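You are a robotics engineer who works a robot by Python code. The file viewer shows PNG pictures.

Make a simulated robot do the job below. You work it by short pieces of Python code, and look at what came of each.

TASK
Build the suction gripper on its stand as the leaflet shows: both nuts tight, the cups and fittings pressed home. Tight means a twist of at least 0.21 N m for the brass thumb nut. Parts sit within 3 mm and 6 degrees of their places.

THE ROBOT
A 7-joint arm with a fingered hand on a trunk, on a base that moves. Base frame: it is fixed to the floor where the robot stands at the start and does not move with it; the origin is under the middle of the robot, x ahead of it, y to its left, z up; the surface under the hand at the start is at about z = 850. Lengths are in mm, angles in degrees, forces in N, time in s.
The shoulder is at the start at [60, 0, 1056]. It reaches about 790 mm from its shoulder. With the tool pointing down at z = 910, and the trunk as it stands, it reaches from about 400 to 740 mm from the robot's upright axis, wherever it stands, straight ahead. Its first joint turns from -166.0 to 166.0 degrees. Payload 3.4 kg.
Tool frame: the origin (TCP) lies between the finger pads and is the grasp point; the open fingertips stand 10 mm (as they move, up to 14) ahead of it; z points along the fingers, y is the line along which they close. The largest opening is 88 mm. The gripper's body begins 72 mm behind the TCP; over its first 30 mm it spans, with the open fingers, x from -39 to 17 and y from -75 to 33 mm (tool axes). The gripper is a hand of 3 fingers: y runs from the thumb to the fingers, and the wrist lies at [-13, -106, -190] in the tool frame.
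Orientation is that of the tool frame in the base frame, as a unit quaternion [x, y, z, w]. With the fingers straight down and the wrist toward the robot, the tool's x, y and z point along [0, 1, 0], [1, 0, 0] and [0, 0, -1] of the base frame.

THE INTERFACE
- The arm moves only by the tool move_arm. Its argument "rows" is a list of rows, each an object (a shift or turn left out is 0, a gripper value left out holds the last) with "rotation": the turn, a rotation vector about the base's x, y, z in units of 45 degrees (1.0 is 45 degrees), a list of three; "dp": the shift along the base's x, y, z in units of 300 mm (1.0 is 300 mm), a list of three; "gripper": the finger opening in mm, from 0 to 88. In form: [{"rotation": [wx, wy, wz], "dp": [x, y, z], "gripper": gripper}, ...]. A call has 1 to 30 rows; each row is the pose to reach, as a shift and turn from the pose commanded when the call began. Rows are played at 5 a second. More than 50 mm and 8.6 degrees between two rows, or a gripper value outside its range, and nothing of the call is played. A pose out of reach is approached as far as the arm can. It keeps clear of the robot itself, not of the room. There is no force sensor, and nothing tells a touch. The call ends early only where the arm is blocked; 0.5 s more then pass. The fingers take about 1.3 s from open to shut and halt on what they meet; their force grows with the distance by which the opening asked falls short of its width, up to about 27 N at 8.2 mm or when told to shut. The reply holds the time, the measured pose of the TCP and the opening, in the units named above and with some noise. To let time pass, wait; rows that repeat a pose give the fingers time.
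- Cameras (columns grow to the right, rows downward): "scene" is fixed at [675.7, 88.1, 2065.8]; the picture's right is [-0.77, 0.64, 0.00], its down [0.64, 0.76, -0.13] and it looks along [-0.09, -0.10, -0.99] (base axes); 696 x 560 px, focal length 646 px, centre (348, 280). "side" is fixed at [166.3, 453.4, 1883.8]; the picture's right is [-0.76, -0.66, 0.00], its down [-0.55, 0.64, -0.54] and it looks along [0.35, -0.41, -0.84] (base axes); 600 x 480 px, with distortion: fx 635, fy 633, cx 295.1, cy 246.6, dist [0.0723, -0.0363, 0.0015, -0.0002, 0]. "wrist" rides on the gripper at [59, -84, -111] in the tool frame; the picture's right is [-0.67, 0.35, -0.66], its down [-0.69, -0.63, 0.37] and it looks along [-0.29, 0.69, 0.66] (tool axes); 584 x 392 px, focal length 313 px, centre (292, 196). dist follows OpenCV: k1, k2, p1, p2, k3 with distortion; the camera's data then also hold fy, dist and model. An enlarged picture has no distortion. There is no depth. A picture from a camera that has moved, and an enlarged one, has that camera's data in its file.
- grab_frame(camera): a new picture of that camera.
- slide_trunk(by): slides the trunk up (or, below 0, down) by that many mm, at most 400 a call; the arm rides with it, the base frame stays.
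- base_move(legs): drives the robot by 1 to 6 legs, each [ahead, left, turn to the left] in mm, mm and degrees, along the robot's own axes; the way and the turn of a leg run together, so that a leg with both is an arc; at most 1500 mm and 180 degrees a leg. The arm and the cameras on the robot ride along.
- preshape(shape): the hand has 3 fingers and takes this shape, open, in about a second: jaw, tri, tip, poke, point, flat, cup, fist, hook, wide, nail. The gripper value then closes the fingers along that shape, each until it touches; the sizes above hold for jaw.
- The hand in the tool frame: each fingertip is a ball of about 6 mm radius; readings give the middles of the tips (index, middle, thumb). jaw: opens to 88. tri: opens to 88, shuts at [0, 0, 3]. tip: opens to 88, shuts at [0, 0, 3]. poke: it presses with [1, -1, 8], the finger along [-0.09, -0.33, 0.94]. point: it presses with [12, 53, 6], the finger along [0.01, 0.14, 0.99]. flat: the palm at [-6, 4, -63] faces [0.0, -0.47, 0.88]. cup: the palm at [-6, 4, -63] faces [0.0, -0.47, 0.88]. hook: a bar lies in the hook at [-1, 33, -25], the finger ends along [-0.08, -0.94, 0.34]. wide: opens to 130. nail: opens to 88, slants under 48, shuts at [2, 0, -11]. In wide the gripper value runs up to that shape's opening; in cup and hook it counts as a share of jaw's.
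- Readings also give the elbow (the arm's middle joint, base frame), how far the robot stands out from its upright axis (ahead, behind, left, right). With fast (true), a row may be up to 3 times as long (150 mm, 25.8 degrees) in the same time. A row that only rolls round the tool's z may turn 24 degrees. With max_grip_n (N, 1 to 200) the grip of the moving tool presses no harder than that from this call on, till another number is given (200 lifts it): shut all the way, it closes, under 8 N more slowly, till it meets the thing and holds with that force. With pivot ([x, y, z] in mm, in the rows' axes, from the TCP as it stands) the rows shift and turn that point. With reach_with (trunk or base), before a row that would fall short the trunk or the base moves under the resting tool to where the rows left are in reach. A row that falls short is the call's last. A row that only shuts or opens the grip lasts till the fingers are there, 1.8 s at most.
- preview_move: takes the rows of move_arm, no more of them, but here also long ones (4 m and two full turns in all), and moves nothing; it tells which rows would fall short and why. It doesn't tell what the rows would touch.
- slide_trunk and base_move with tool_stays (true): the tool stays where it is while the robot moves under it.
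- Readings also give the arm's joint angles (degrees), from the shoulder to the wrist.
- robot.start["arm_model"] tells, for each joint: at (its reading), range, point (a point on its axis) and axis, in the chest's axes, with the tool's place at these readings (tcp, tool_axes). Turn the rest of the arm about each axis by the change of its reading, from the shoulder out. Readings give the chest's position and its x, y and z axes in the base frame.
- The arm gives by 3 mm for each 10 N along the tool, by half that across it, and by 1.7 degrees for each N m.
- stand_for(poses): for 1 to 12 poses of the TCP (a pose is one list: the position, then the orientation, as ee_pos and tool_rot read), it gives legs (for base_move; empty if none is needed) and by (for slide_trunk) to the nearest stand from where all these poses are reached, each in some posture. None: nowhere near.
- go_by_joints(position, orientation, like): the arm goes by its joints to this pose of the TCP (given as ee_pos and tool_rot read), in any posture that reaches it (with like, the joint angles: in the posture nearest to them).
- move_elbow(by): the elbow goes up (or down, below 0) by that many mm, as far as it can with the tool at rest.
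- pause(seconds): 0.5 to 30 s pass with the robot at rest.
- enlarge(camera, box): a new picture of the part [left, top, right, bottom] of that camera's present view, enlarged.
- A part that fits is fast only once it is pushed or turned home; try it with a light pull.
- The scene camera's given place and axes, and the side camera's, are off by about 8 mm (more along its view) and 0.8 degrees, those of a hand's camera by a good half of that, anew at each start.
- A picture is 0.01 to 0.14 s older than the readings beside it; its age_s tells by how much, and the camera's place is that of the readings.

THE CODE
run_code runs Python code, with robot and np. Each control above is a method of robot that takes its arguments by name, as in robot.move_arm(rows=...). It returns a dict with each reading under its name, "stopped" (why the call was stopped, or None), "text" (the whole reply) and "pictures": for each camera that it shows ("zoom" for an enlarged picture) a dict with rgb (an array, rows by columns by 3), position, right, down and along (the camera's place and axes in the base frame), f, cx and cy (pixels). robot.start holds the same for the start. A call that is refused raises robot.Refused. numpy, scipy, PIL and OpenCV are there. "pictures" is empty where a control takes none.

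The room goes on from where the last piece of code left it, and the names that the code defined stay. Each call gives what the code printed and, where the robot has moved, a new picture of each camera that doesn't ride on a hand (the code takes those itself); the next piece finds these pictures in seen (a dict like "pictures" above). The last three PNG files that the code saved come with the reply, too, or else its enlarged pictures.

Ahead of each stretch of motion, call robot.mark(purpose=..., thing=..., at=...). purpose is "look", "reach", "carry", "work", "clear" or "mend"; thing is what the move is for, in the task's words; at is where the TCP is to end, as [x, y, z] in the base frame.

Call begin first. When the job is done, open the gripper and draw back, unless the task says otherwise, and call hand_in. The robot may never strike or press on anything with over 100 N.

Request:
begin()

```text
The code runs in /workdir/runs/start0.
t: 0.0
ee_pos: [433.5, -248.0, 1227.2]
tool_rot: [0.707, 0.707, 0.0, 0.0]
width: 87.6
shape: jaw
fingertips: [[5.4, 49.2, 2.4], [-8.9, 49.7, 2.9], [0.6, -50.6, 1.2]]
joint angles: [39.8, 11.0, -5.2, 64.1, 26.6, 78.0, -44.0]
elbow: [122.7, -55.4, 1304.6]
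trunk travel left (down, up): [-529.0, 61.0]
robot x, y, heading: [-2.0, 1.9, -0.1]
stands out: [499.0, 245.0, 240.0, 310.0]
chest position: [-0.6, -0.1, 1055.5]
chest axes: [[1.0, 0.0, 0.0004], [0.0, 1.0, -0.0001], [-0.0004, 0.0001, 1.0]]
at 0 s; pictures: scene, side
```

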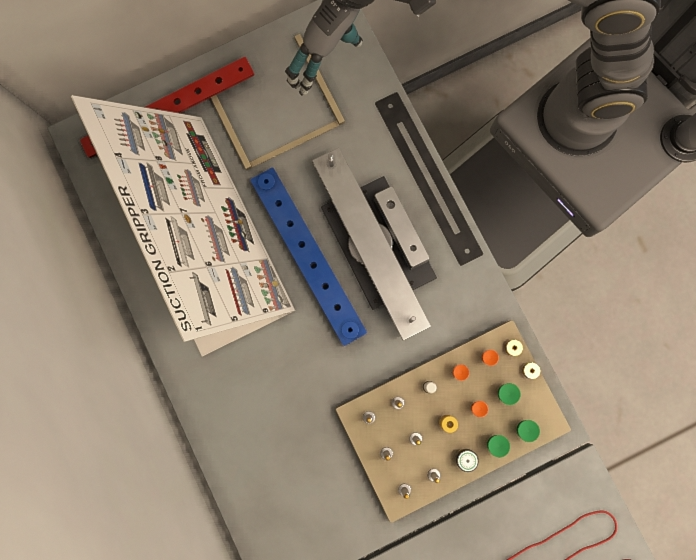

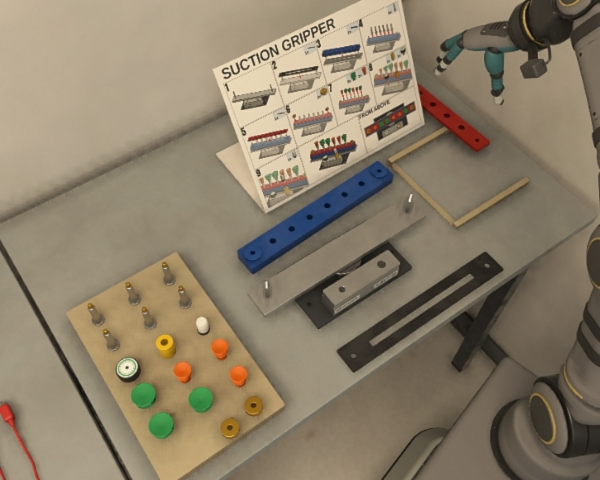

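```python
print(robot.start.keys())
print(robot.start['arm_model'])
for k,v in robot.start['pictures'].items():
    print(k,{a:b for a,b in v.items() if a!='rgb'})
from PIL import Image
def save(pic,name):
    Image.fromarray(pic['rgb']).save(name)
r=robot.enlarge(camera='side',box=[205,0,435,215])
p=r['pictures']['zoom']; print({a:b for a,b in p.items() if a!='rgb'}, p['rgb'].shape)
save(p,'leaf.png')
```

```text
dict_keys(['stopped', 'text', 't', 'ee_pos', 'tool_rot', 'width', 'shape', 'fingertips', 'joint angles', 'elbow', 'trunk travel left (down, up)', 'robot x, y, heading', 'stands out', 'chest position', 'chest axes', 'pictures', 'arm_model'])
{'at': [39.79, 11.05, -5.2, 64.07, 26.6, 78.0, -43.96], 'range': [[-164.0, 164.0], [-84.0, 118.0], [-147.0, 147.0], [2.0, 147.0], [-164.0, 164.0], [-115.0, 115.0], [-172.0, 172.0]], 'point': [[60.4, -0.1, -153.2], [60.5, -0.1, 0.3], [72.0, -9.7, 77.0], [122.7, -55.9, 249.3], [185.2, -116.8, 308.0], [330.5, -260.1, 362.3], [372.5, -260.2, 306.3]], 'axis': [[-0.0004, 0.0001, -1.0], [0.6399, 0.7684, -0.0002], [0.1477, -0.1228, 0.9814], [0.7057, 0.7083, -0.0176], [0.6878, -0.6789, 0.2572], [0.5548, 0.72, 0.4169], [0.601, -0.0002, -0.7993]], 'slides': [False, False, False, False, False, False, False], 'tcp': [436.2, -247.5, 172.4], 'tool_axes': [[-0.0001, 1.0, -0.0004], [1.0, 0.0001, -0.001], [-0.001, -0.0004, -1.0]]}
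scene {'position': array([ 675.7,   88.1, 2065.8]), 'right': array([-0.7658,  0.6431,  0.    ]), 'down': array([ 0.6372,  0.7589, -0.1344]), 'along': array([-0.0864, -0.1029, -0.9909]), 'f': 646.3, 'cx': 348.0, 'cy': 280.0, 'age_s': 0.112}
wrist {'position': array([ 351.3, -186.8, 1338.3]), 'right': array([ 0.3485, -0.6697,  0.6557]), 'down': array([-0.6294, -0.6856, -0.3657]), 'along': array([ 0.6945, -0.2852, -0.6605]), 'f': 312.8, 'cx': 292.0, 'cy': 196.0, 'age_s': 0.037}
side {'position': array([ 166.3,  453.4, 1883.8]), 'right': array([-0.7556, -0.655 ,  0.    ]), 'down': array([-0.5523,  0.6371, -0.5376]), 'along': array([ 0.3521, -0.4063, -0.8432]), 'f': 635.0, 'cx': 295.1, 'cy': 246.6, 'fy': 633.0, 'dist': array([ 0.0723, -0.0363,  0.0015, -0.0002,  0.    ]), 'model': 'radial', 'age_s': 0.106}
{'position': array([ 166.3,  453.4, 1883.8]), 'right': array([-0.7556, -0.655 ,  0.    ]), 'down': array([-0.5523,  0.6371, -0.5376]), 'along': array([ 0.3521, -0.4063, -0.8432]), 'f': 1422.3, 'cx': 244.4, 'cy': 549.5, 'age_s': 0.106} (479, 600, 3)
at 0 s; pictures: leaf.png
```

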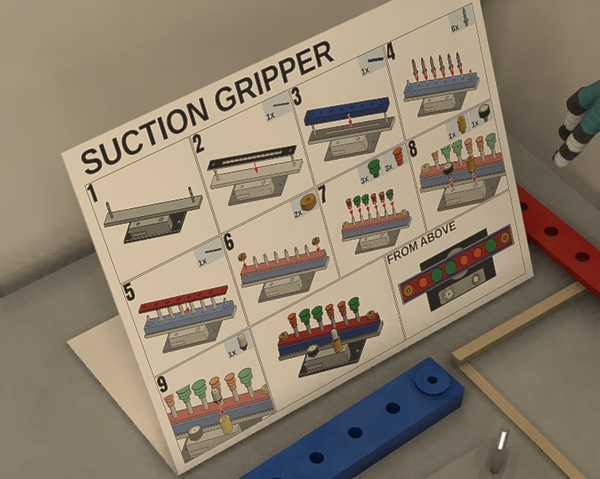

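```python
def zoom(cam,box,name=None,scale=1):
    r=robot.enlarge(camera=cam,box=[int(round(b)) for b in box])
    p=r['pictures']['zoom']
    if name:
        im=Image.fromarray(p['rgb'])
        if scale!=1: im=im.resize((int(im.width*scale),int(im.height*scale)),Image.LANCZOS)
        im.save(name)
    return p
zoom('side',[222,50,322,130],'a.png',2)
zoom('side',[312,10,412,90],'b.png',2)
zoom('side',[240,95,340,175],'c.png',2)
```

```text
at 0 s; pictures: a.png, b.png, c.png
```

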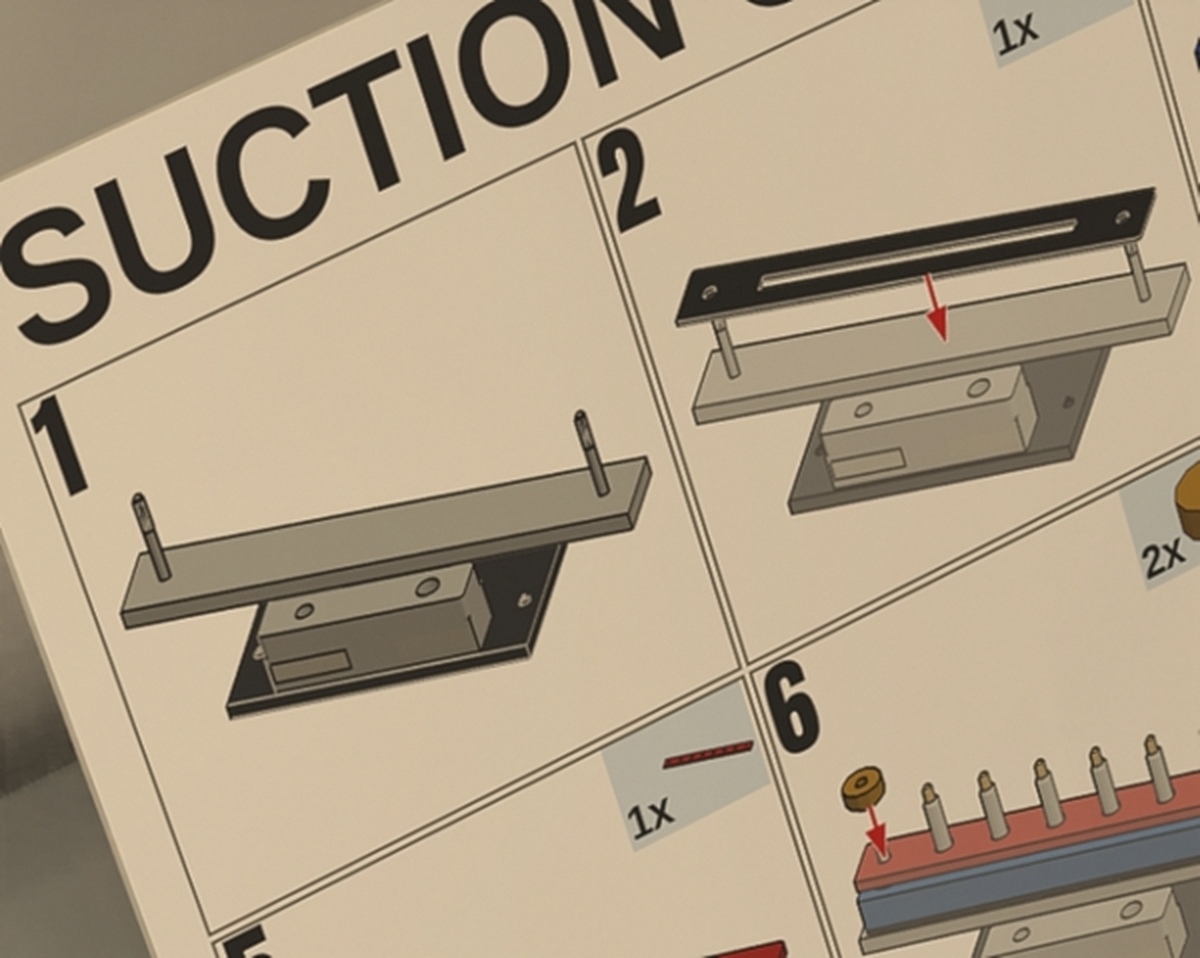

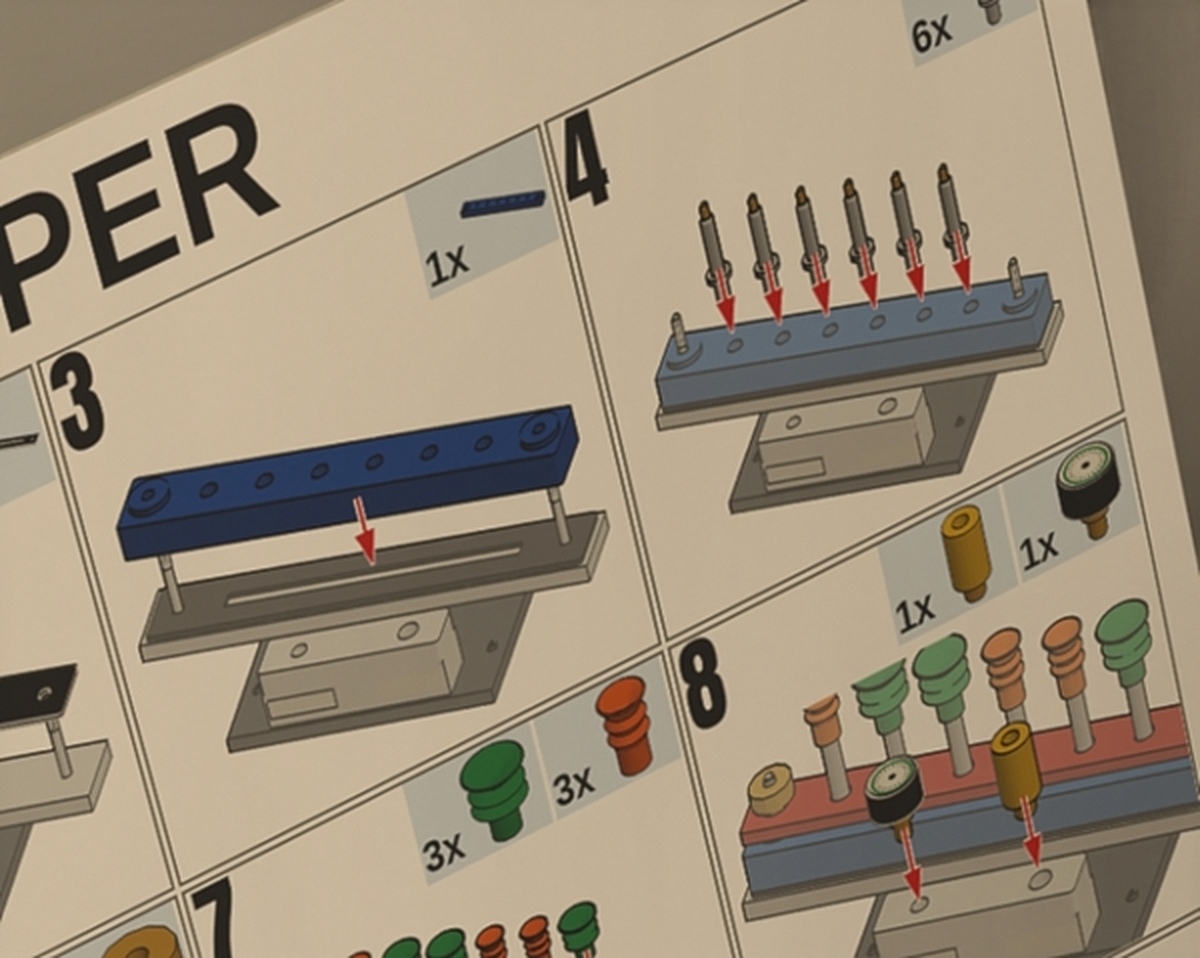

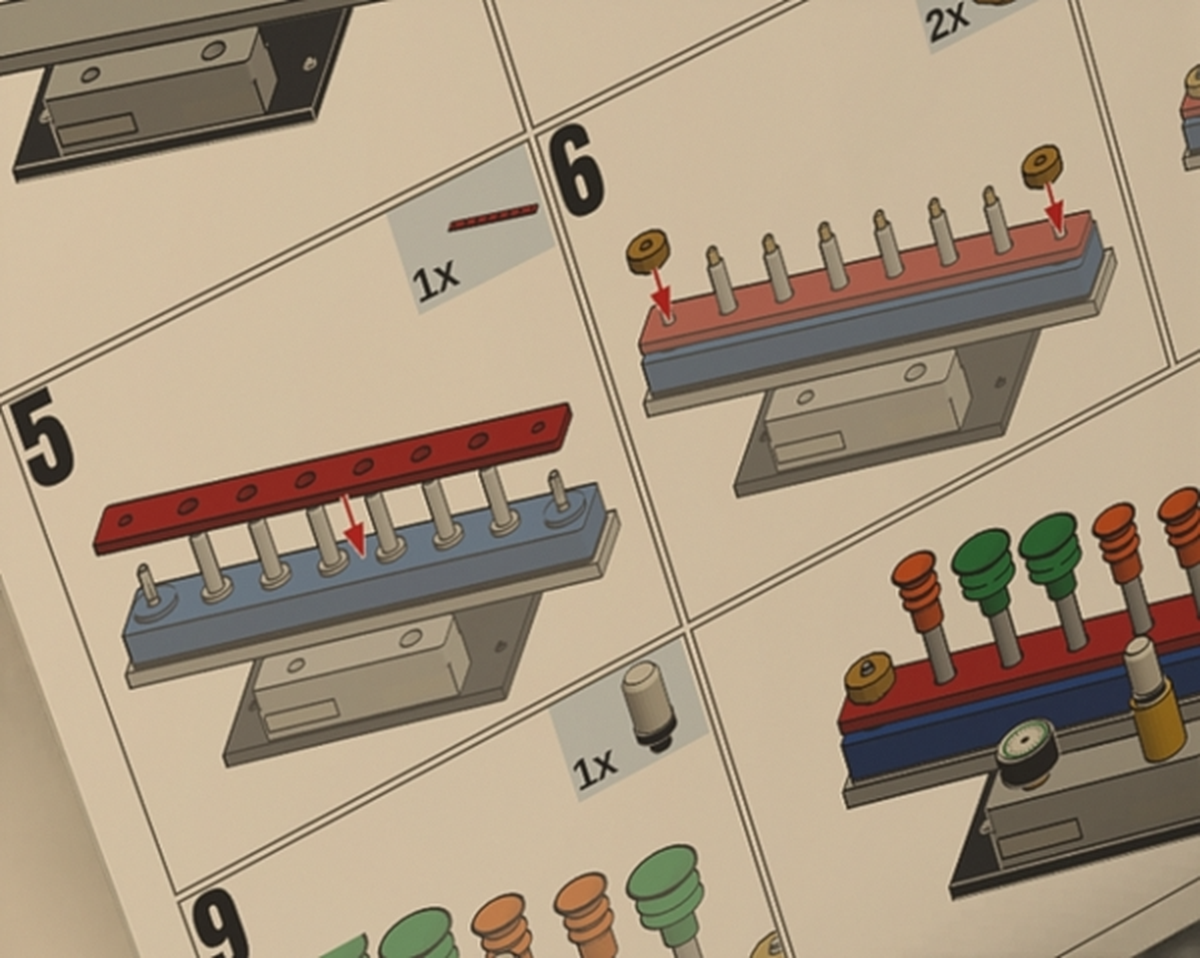

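```python
zoom('side',[325,50,425,130],'a.png',2)
zoom('side',[325,90,425,170],'b.png',2)
zoom('side',[250,130,350,210],'c.png',2)
```

```text
at 0 s; pictures: a.png, b.png, c.png
```

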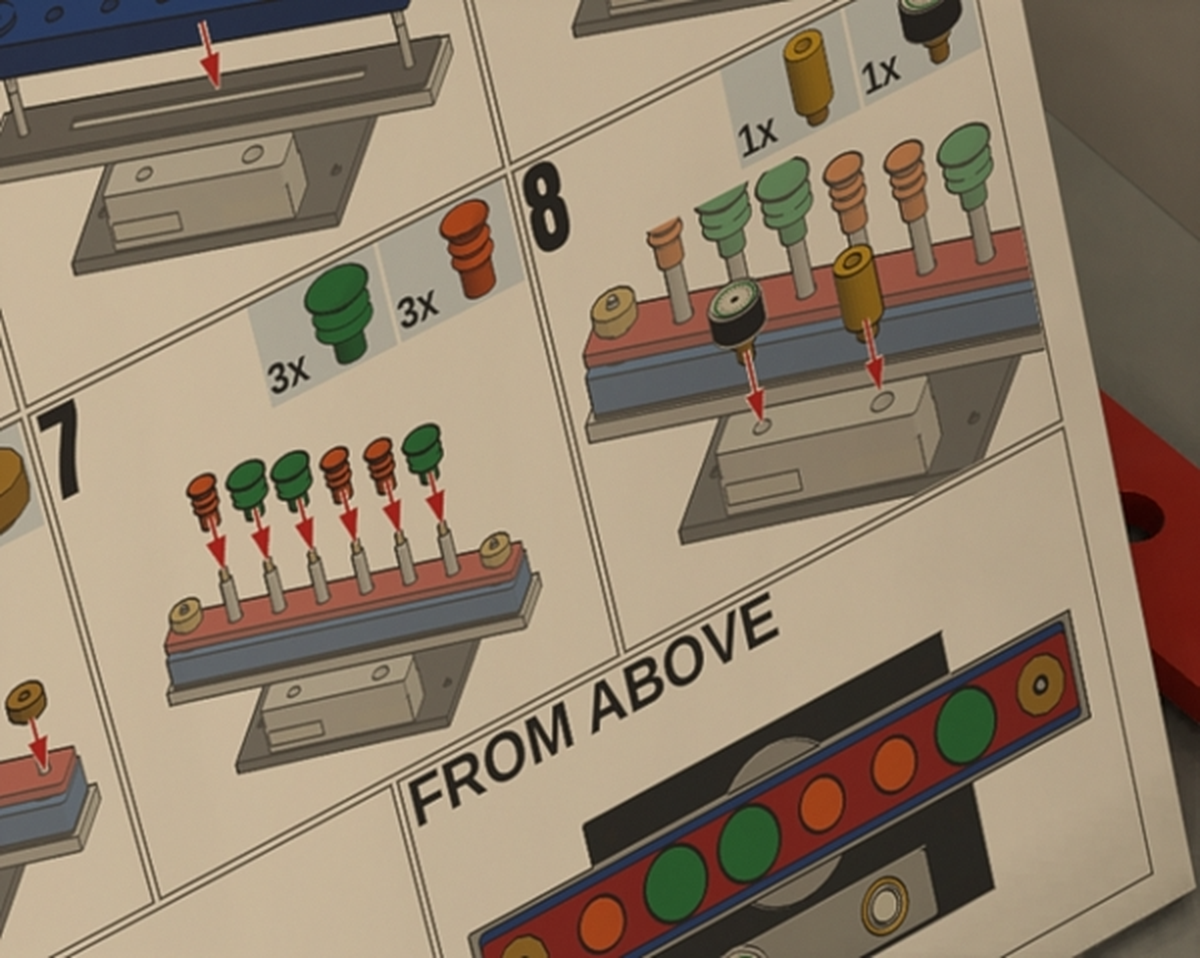

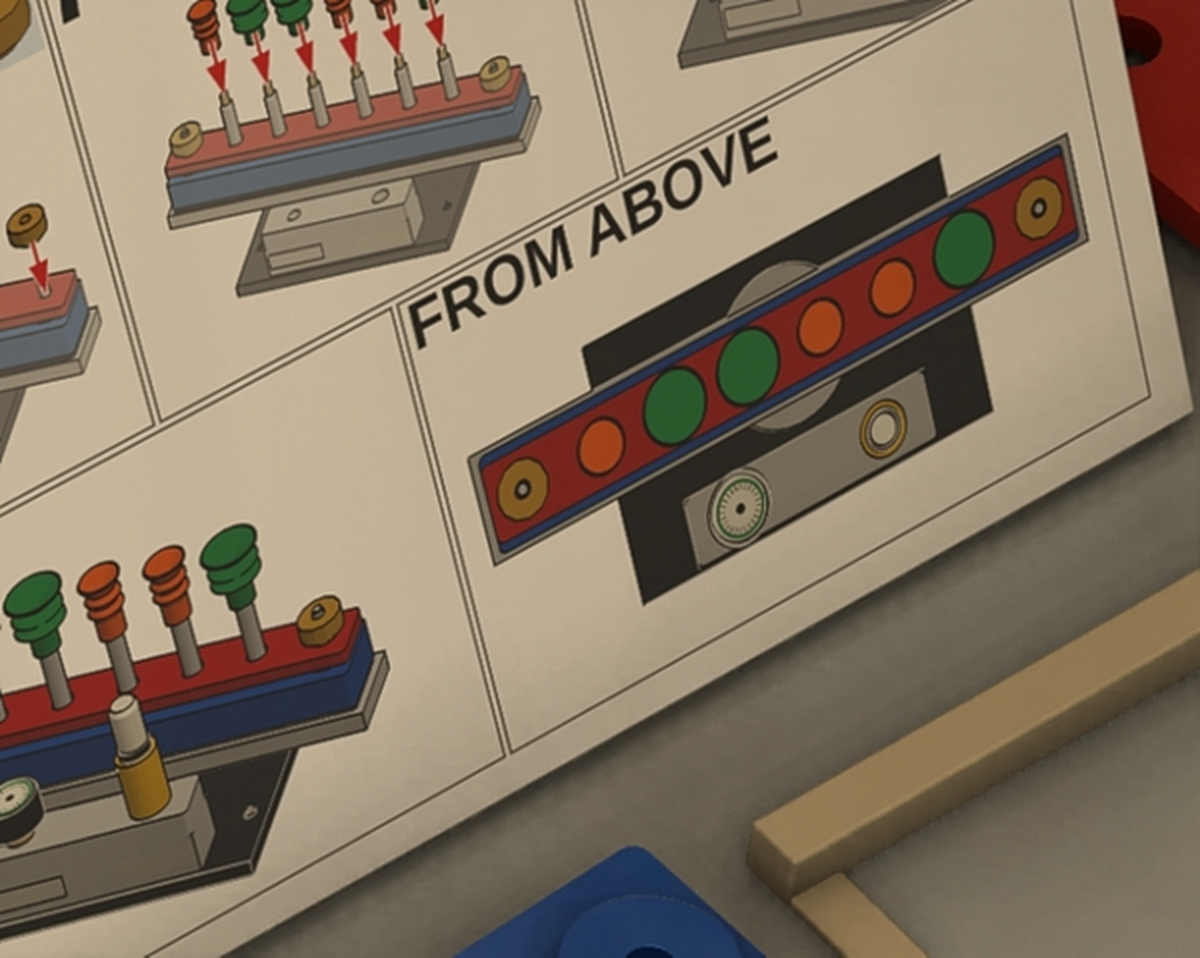

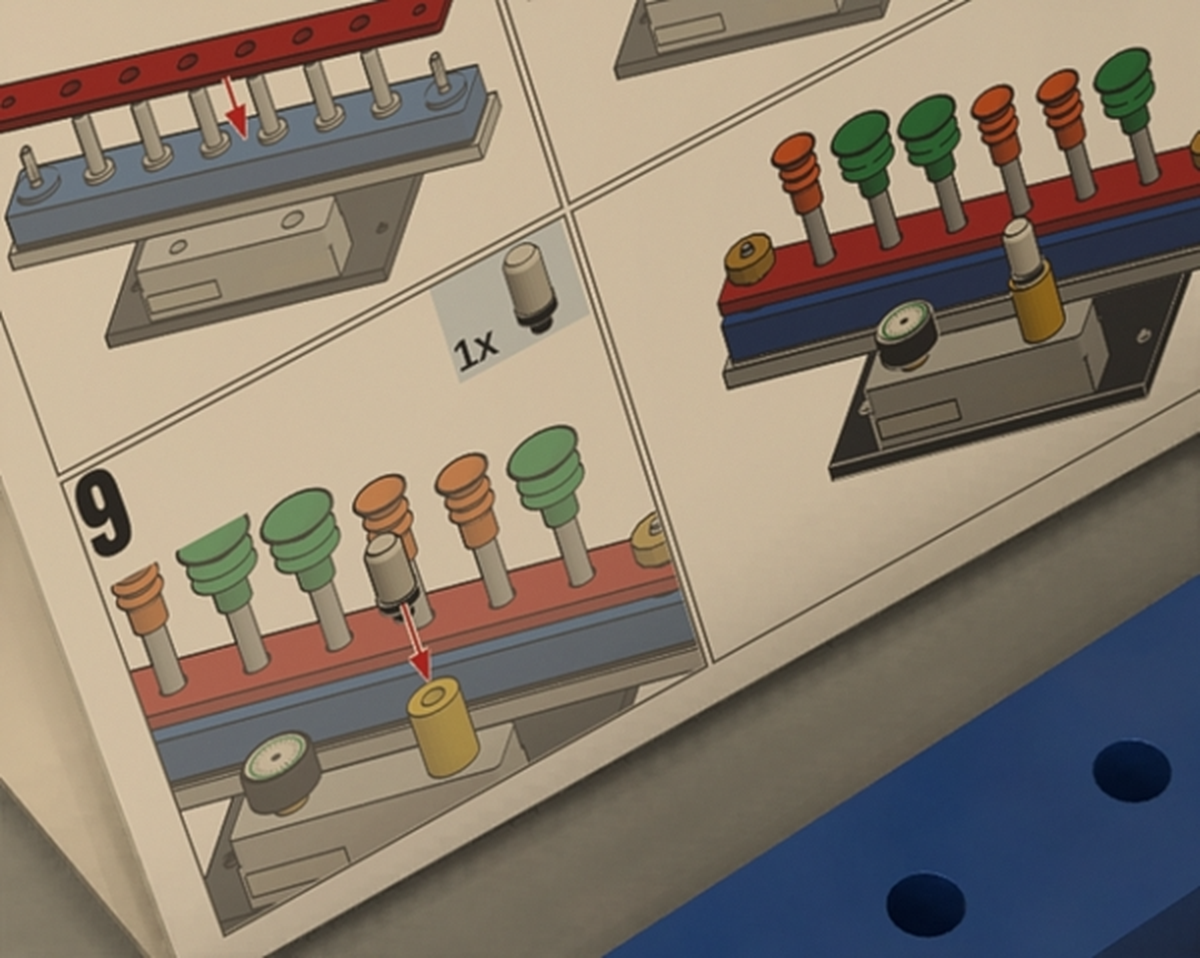

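```python
zoom('side',[60,245,290,480],'a.png',2)
zoom('side',[225,150,515,380],'b.png',2)
zoom('side',[380,60,560,240],'c.png',2)
```

```text
at 0 s; pictures: a.png, b.png, c.png
```

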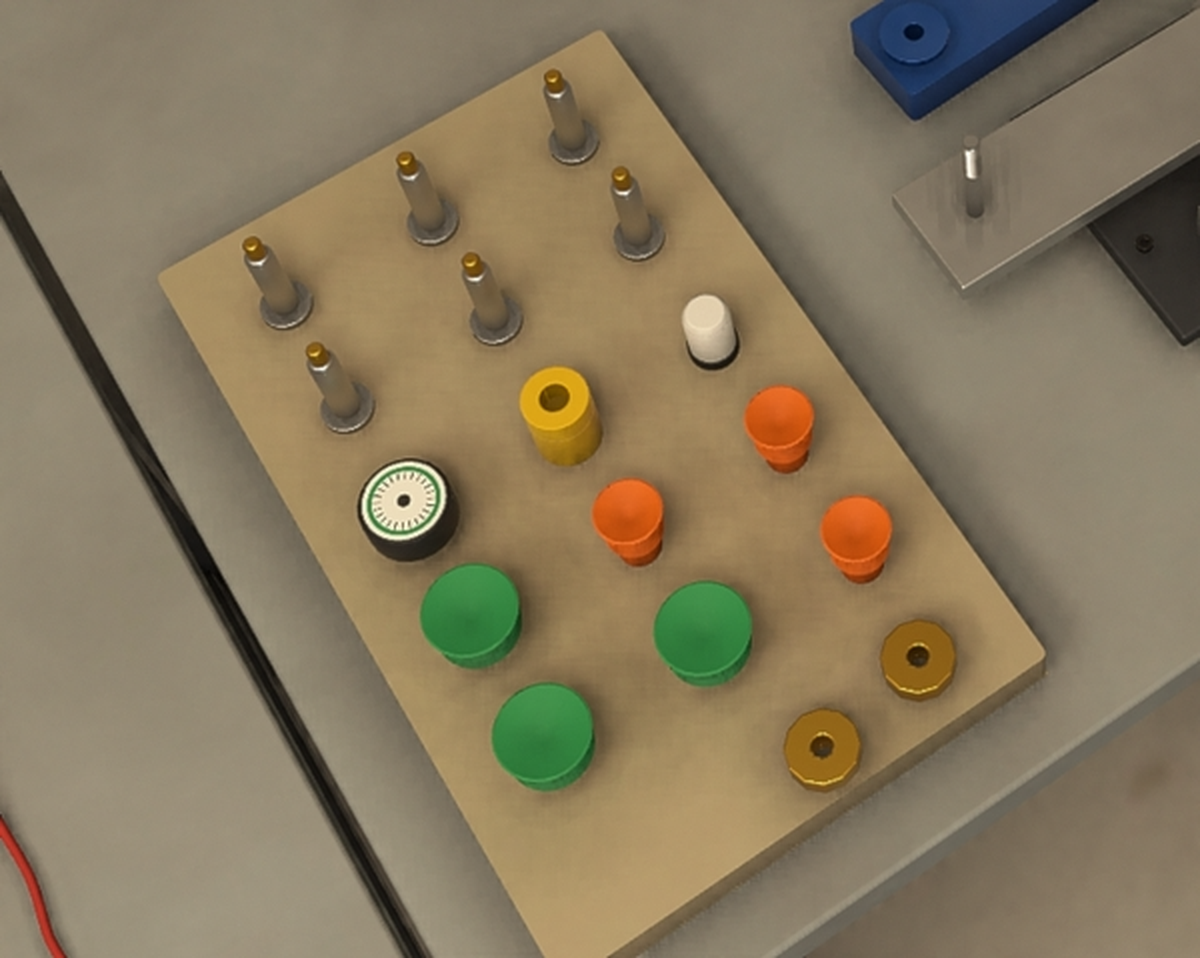

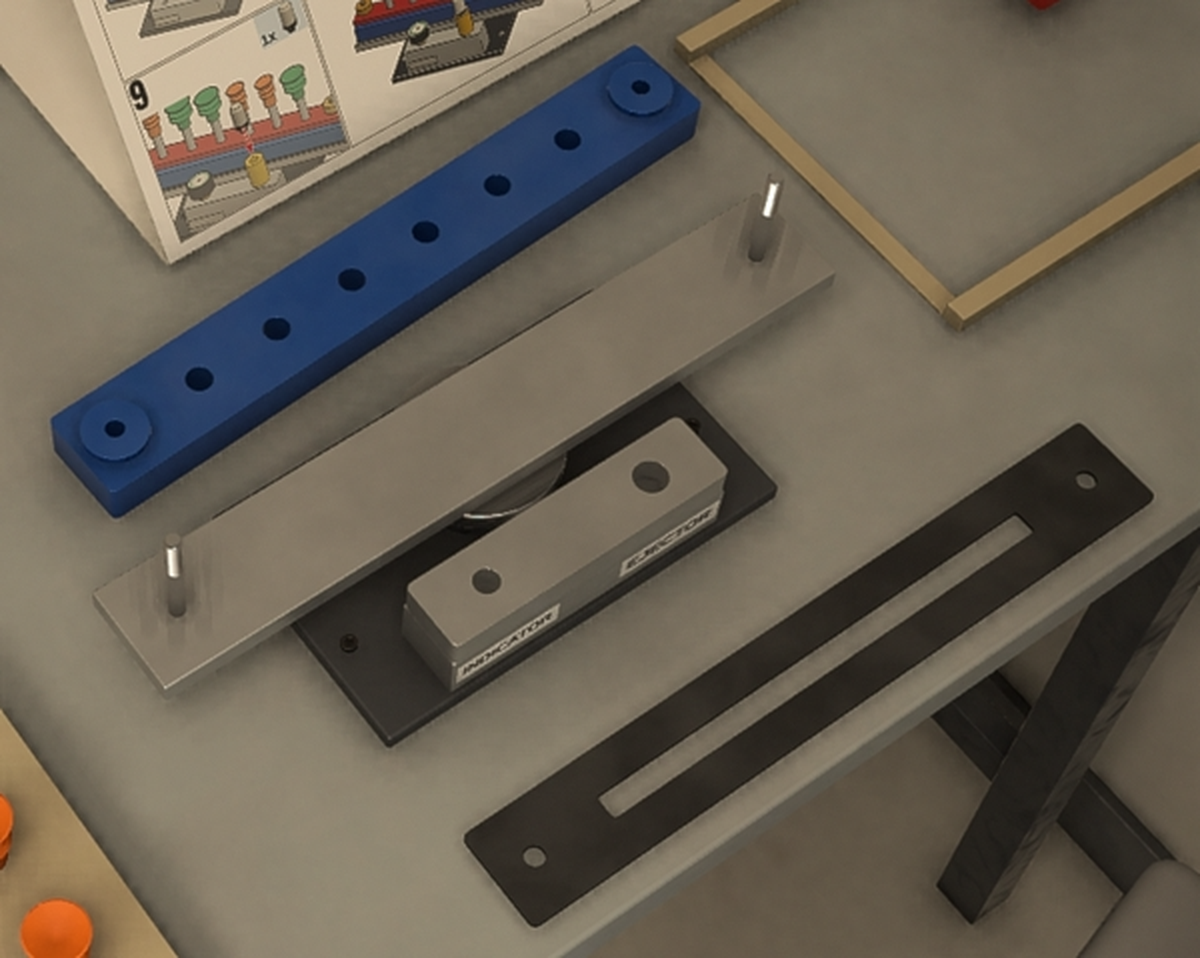

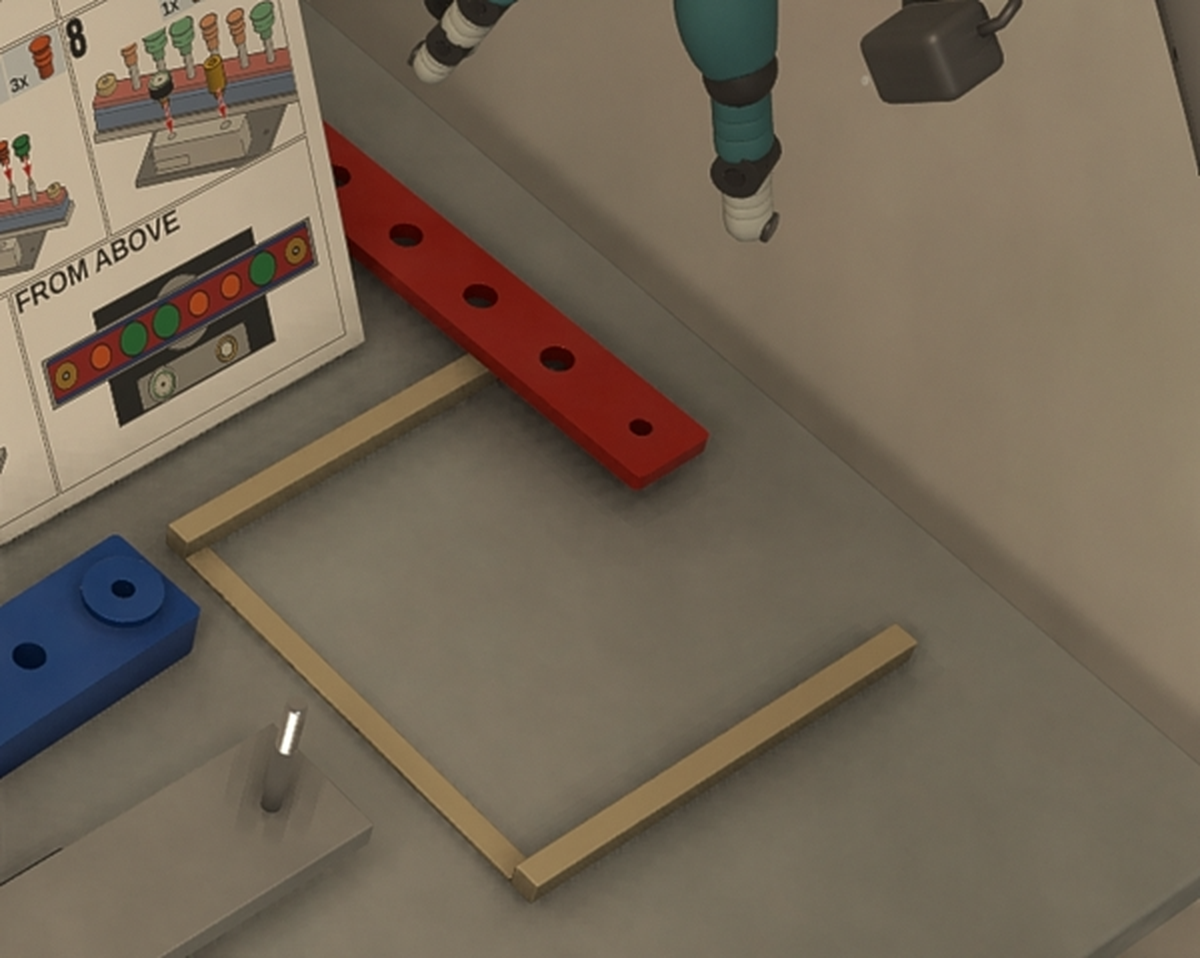

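```python
zoom('scene',[330,315,580,525],'a.png',2)
zoom('scene',[235,85,500,355],'b.png',2)
zoom('scene',[60,20,360,220],'c.png',2)
```

```text
at 0 s; pictures: a.png, b.png, c.png
```

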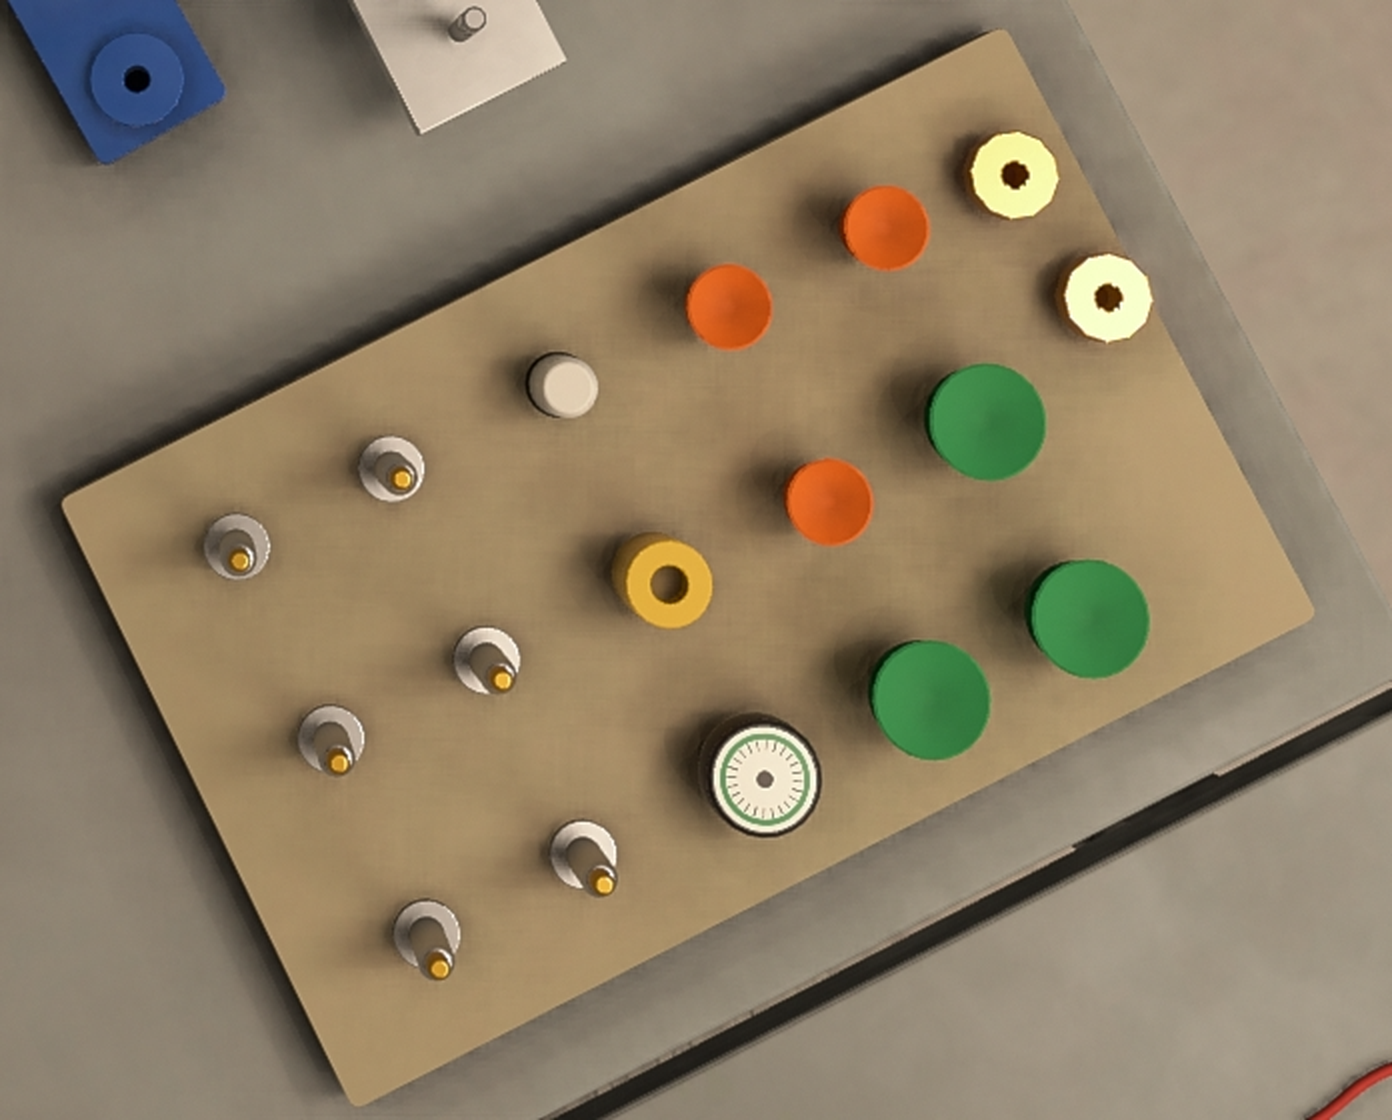

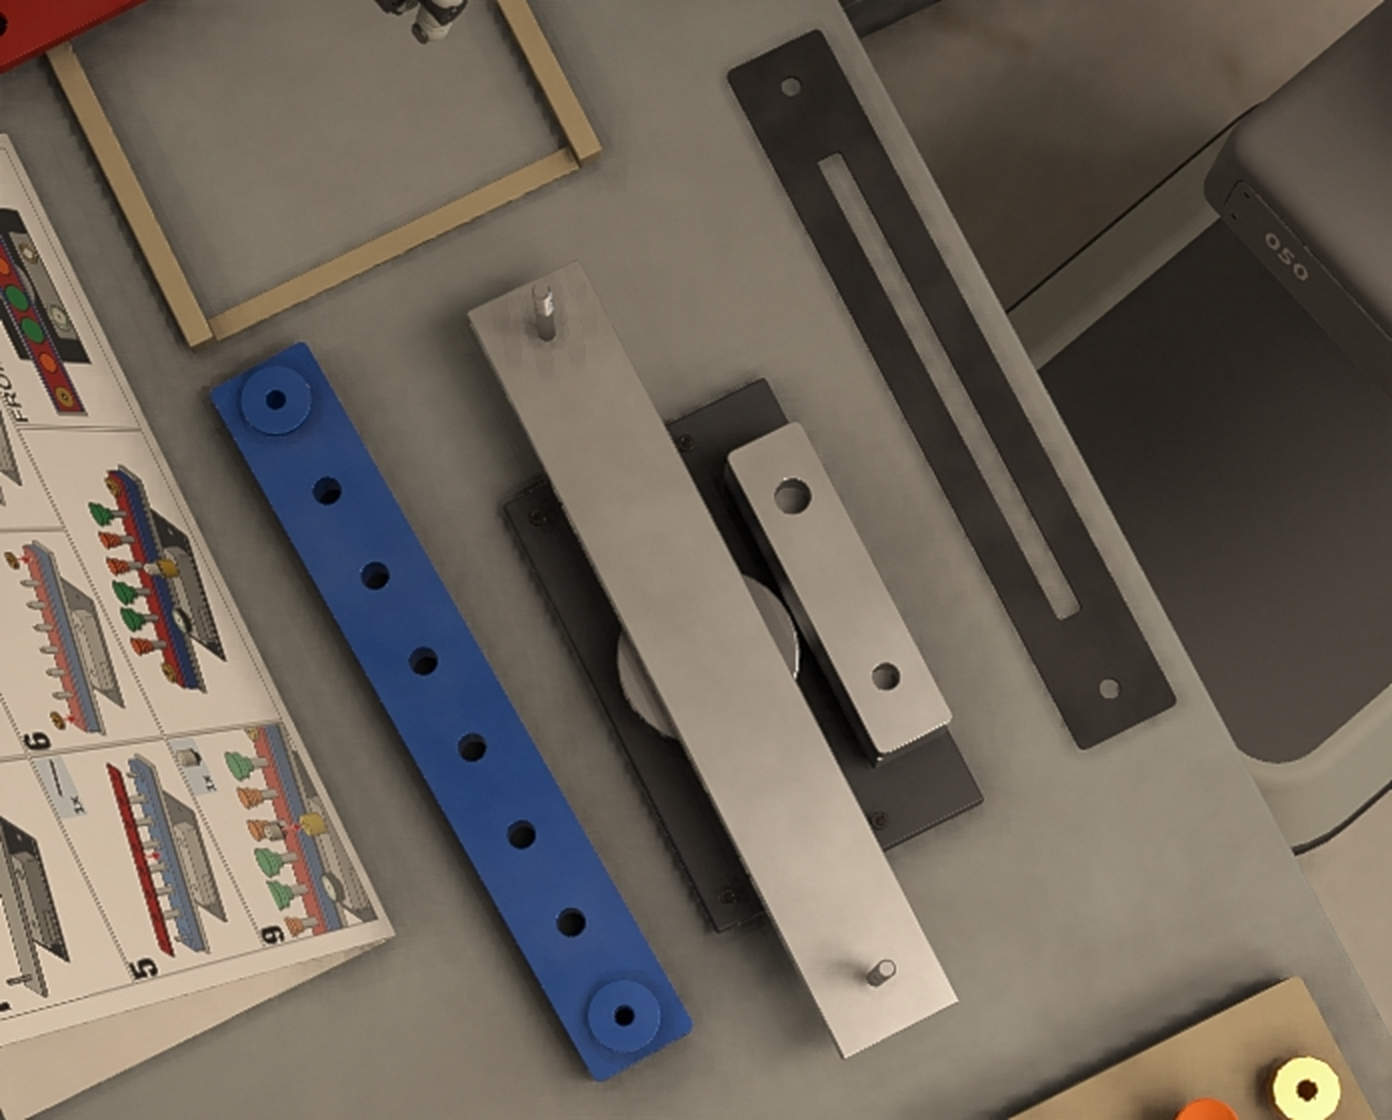

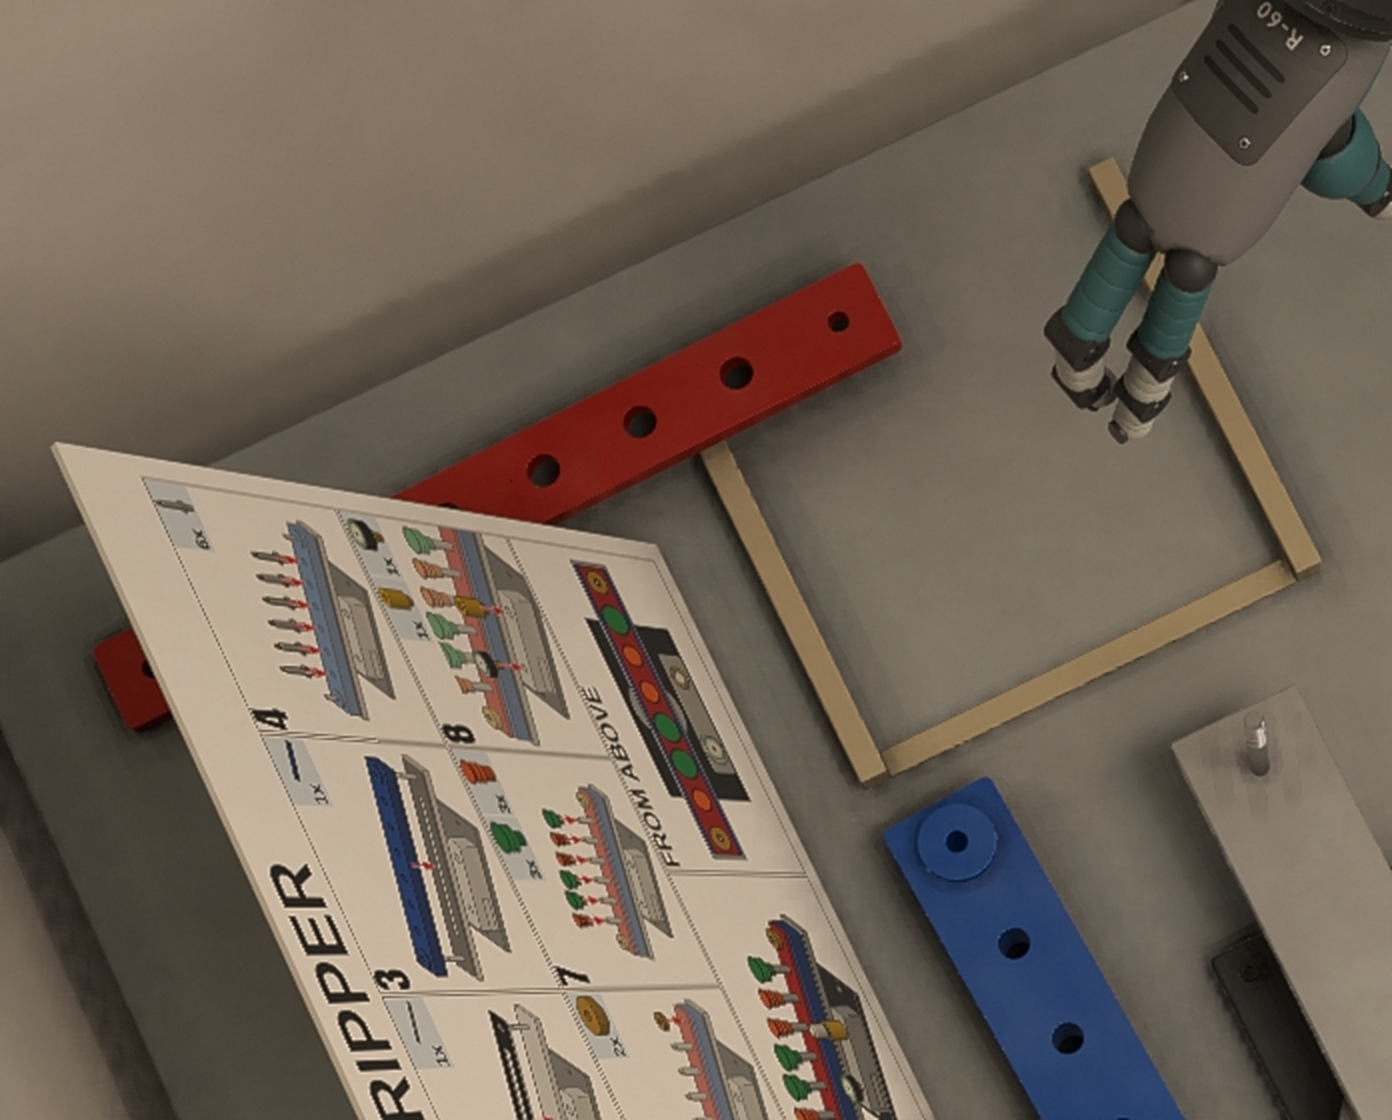

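```python
r=robot.grab_frame(camera='wrist'); print(r['text'])
p=r['pictures']['wrist']
Image.fromarray(p['rgb']).resize((1168,784),Image.LANCZOS).save('a.png')
zoom('side',[410,0,600,150],'b.png',2)
zoom('scene',[260,0,440,120],'c.png',2)
```

```text
taken
at 0 s; pictures: a.png, b.png, c.png
```

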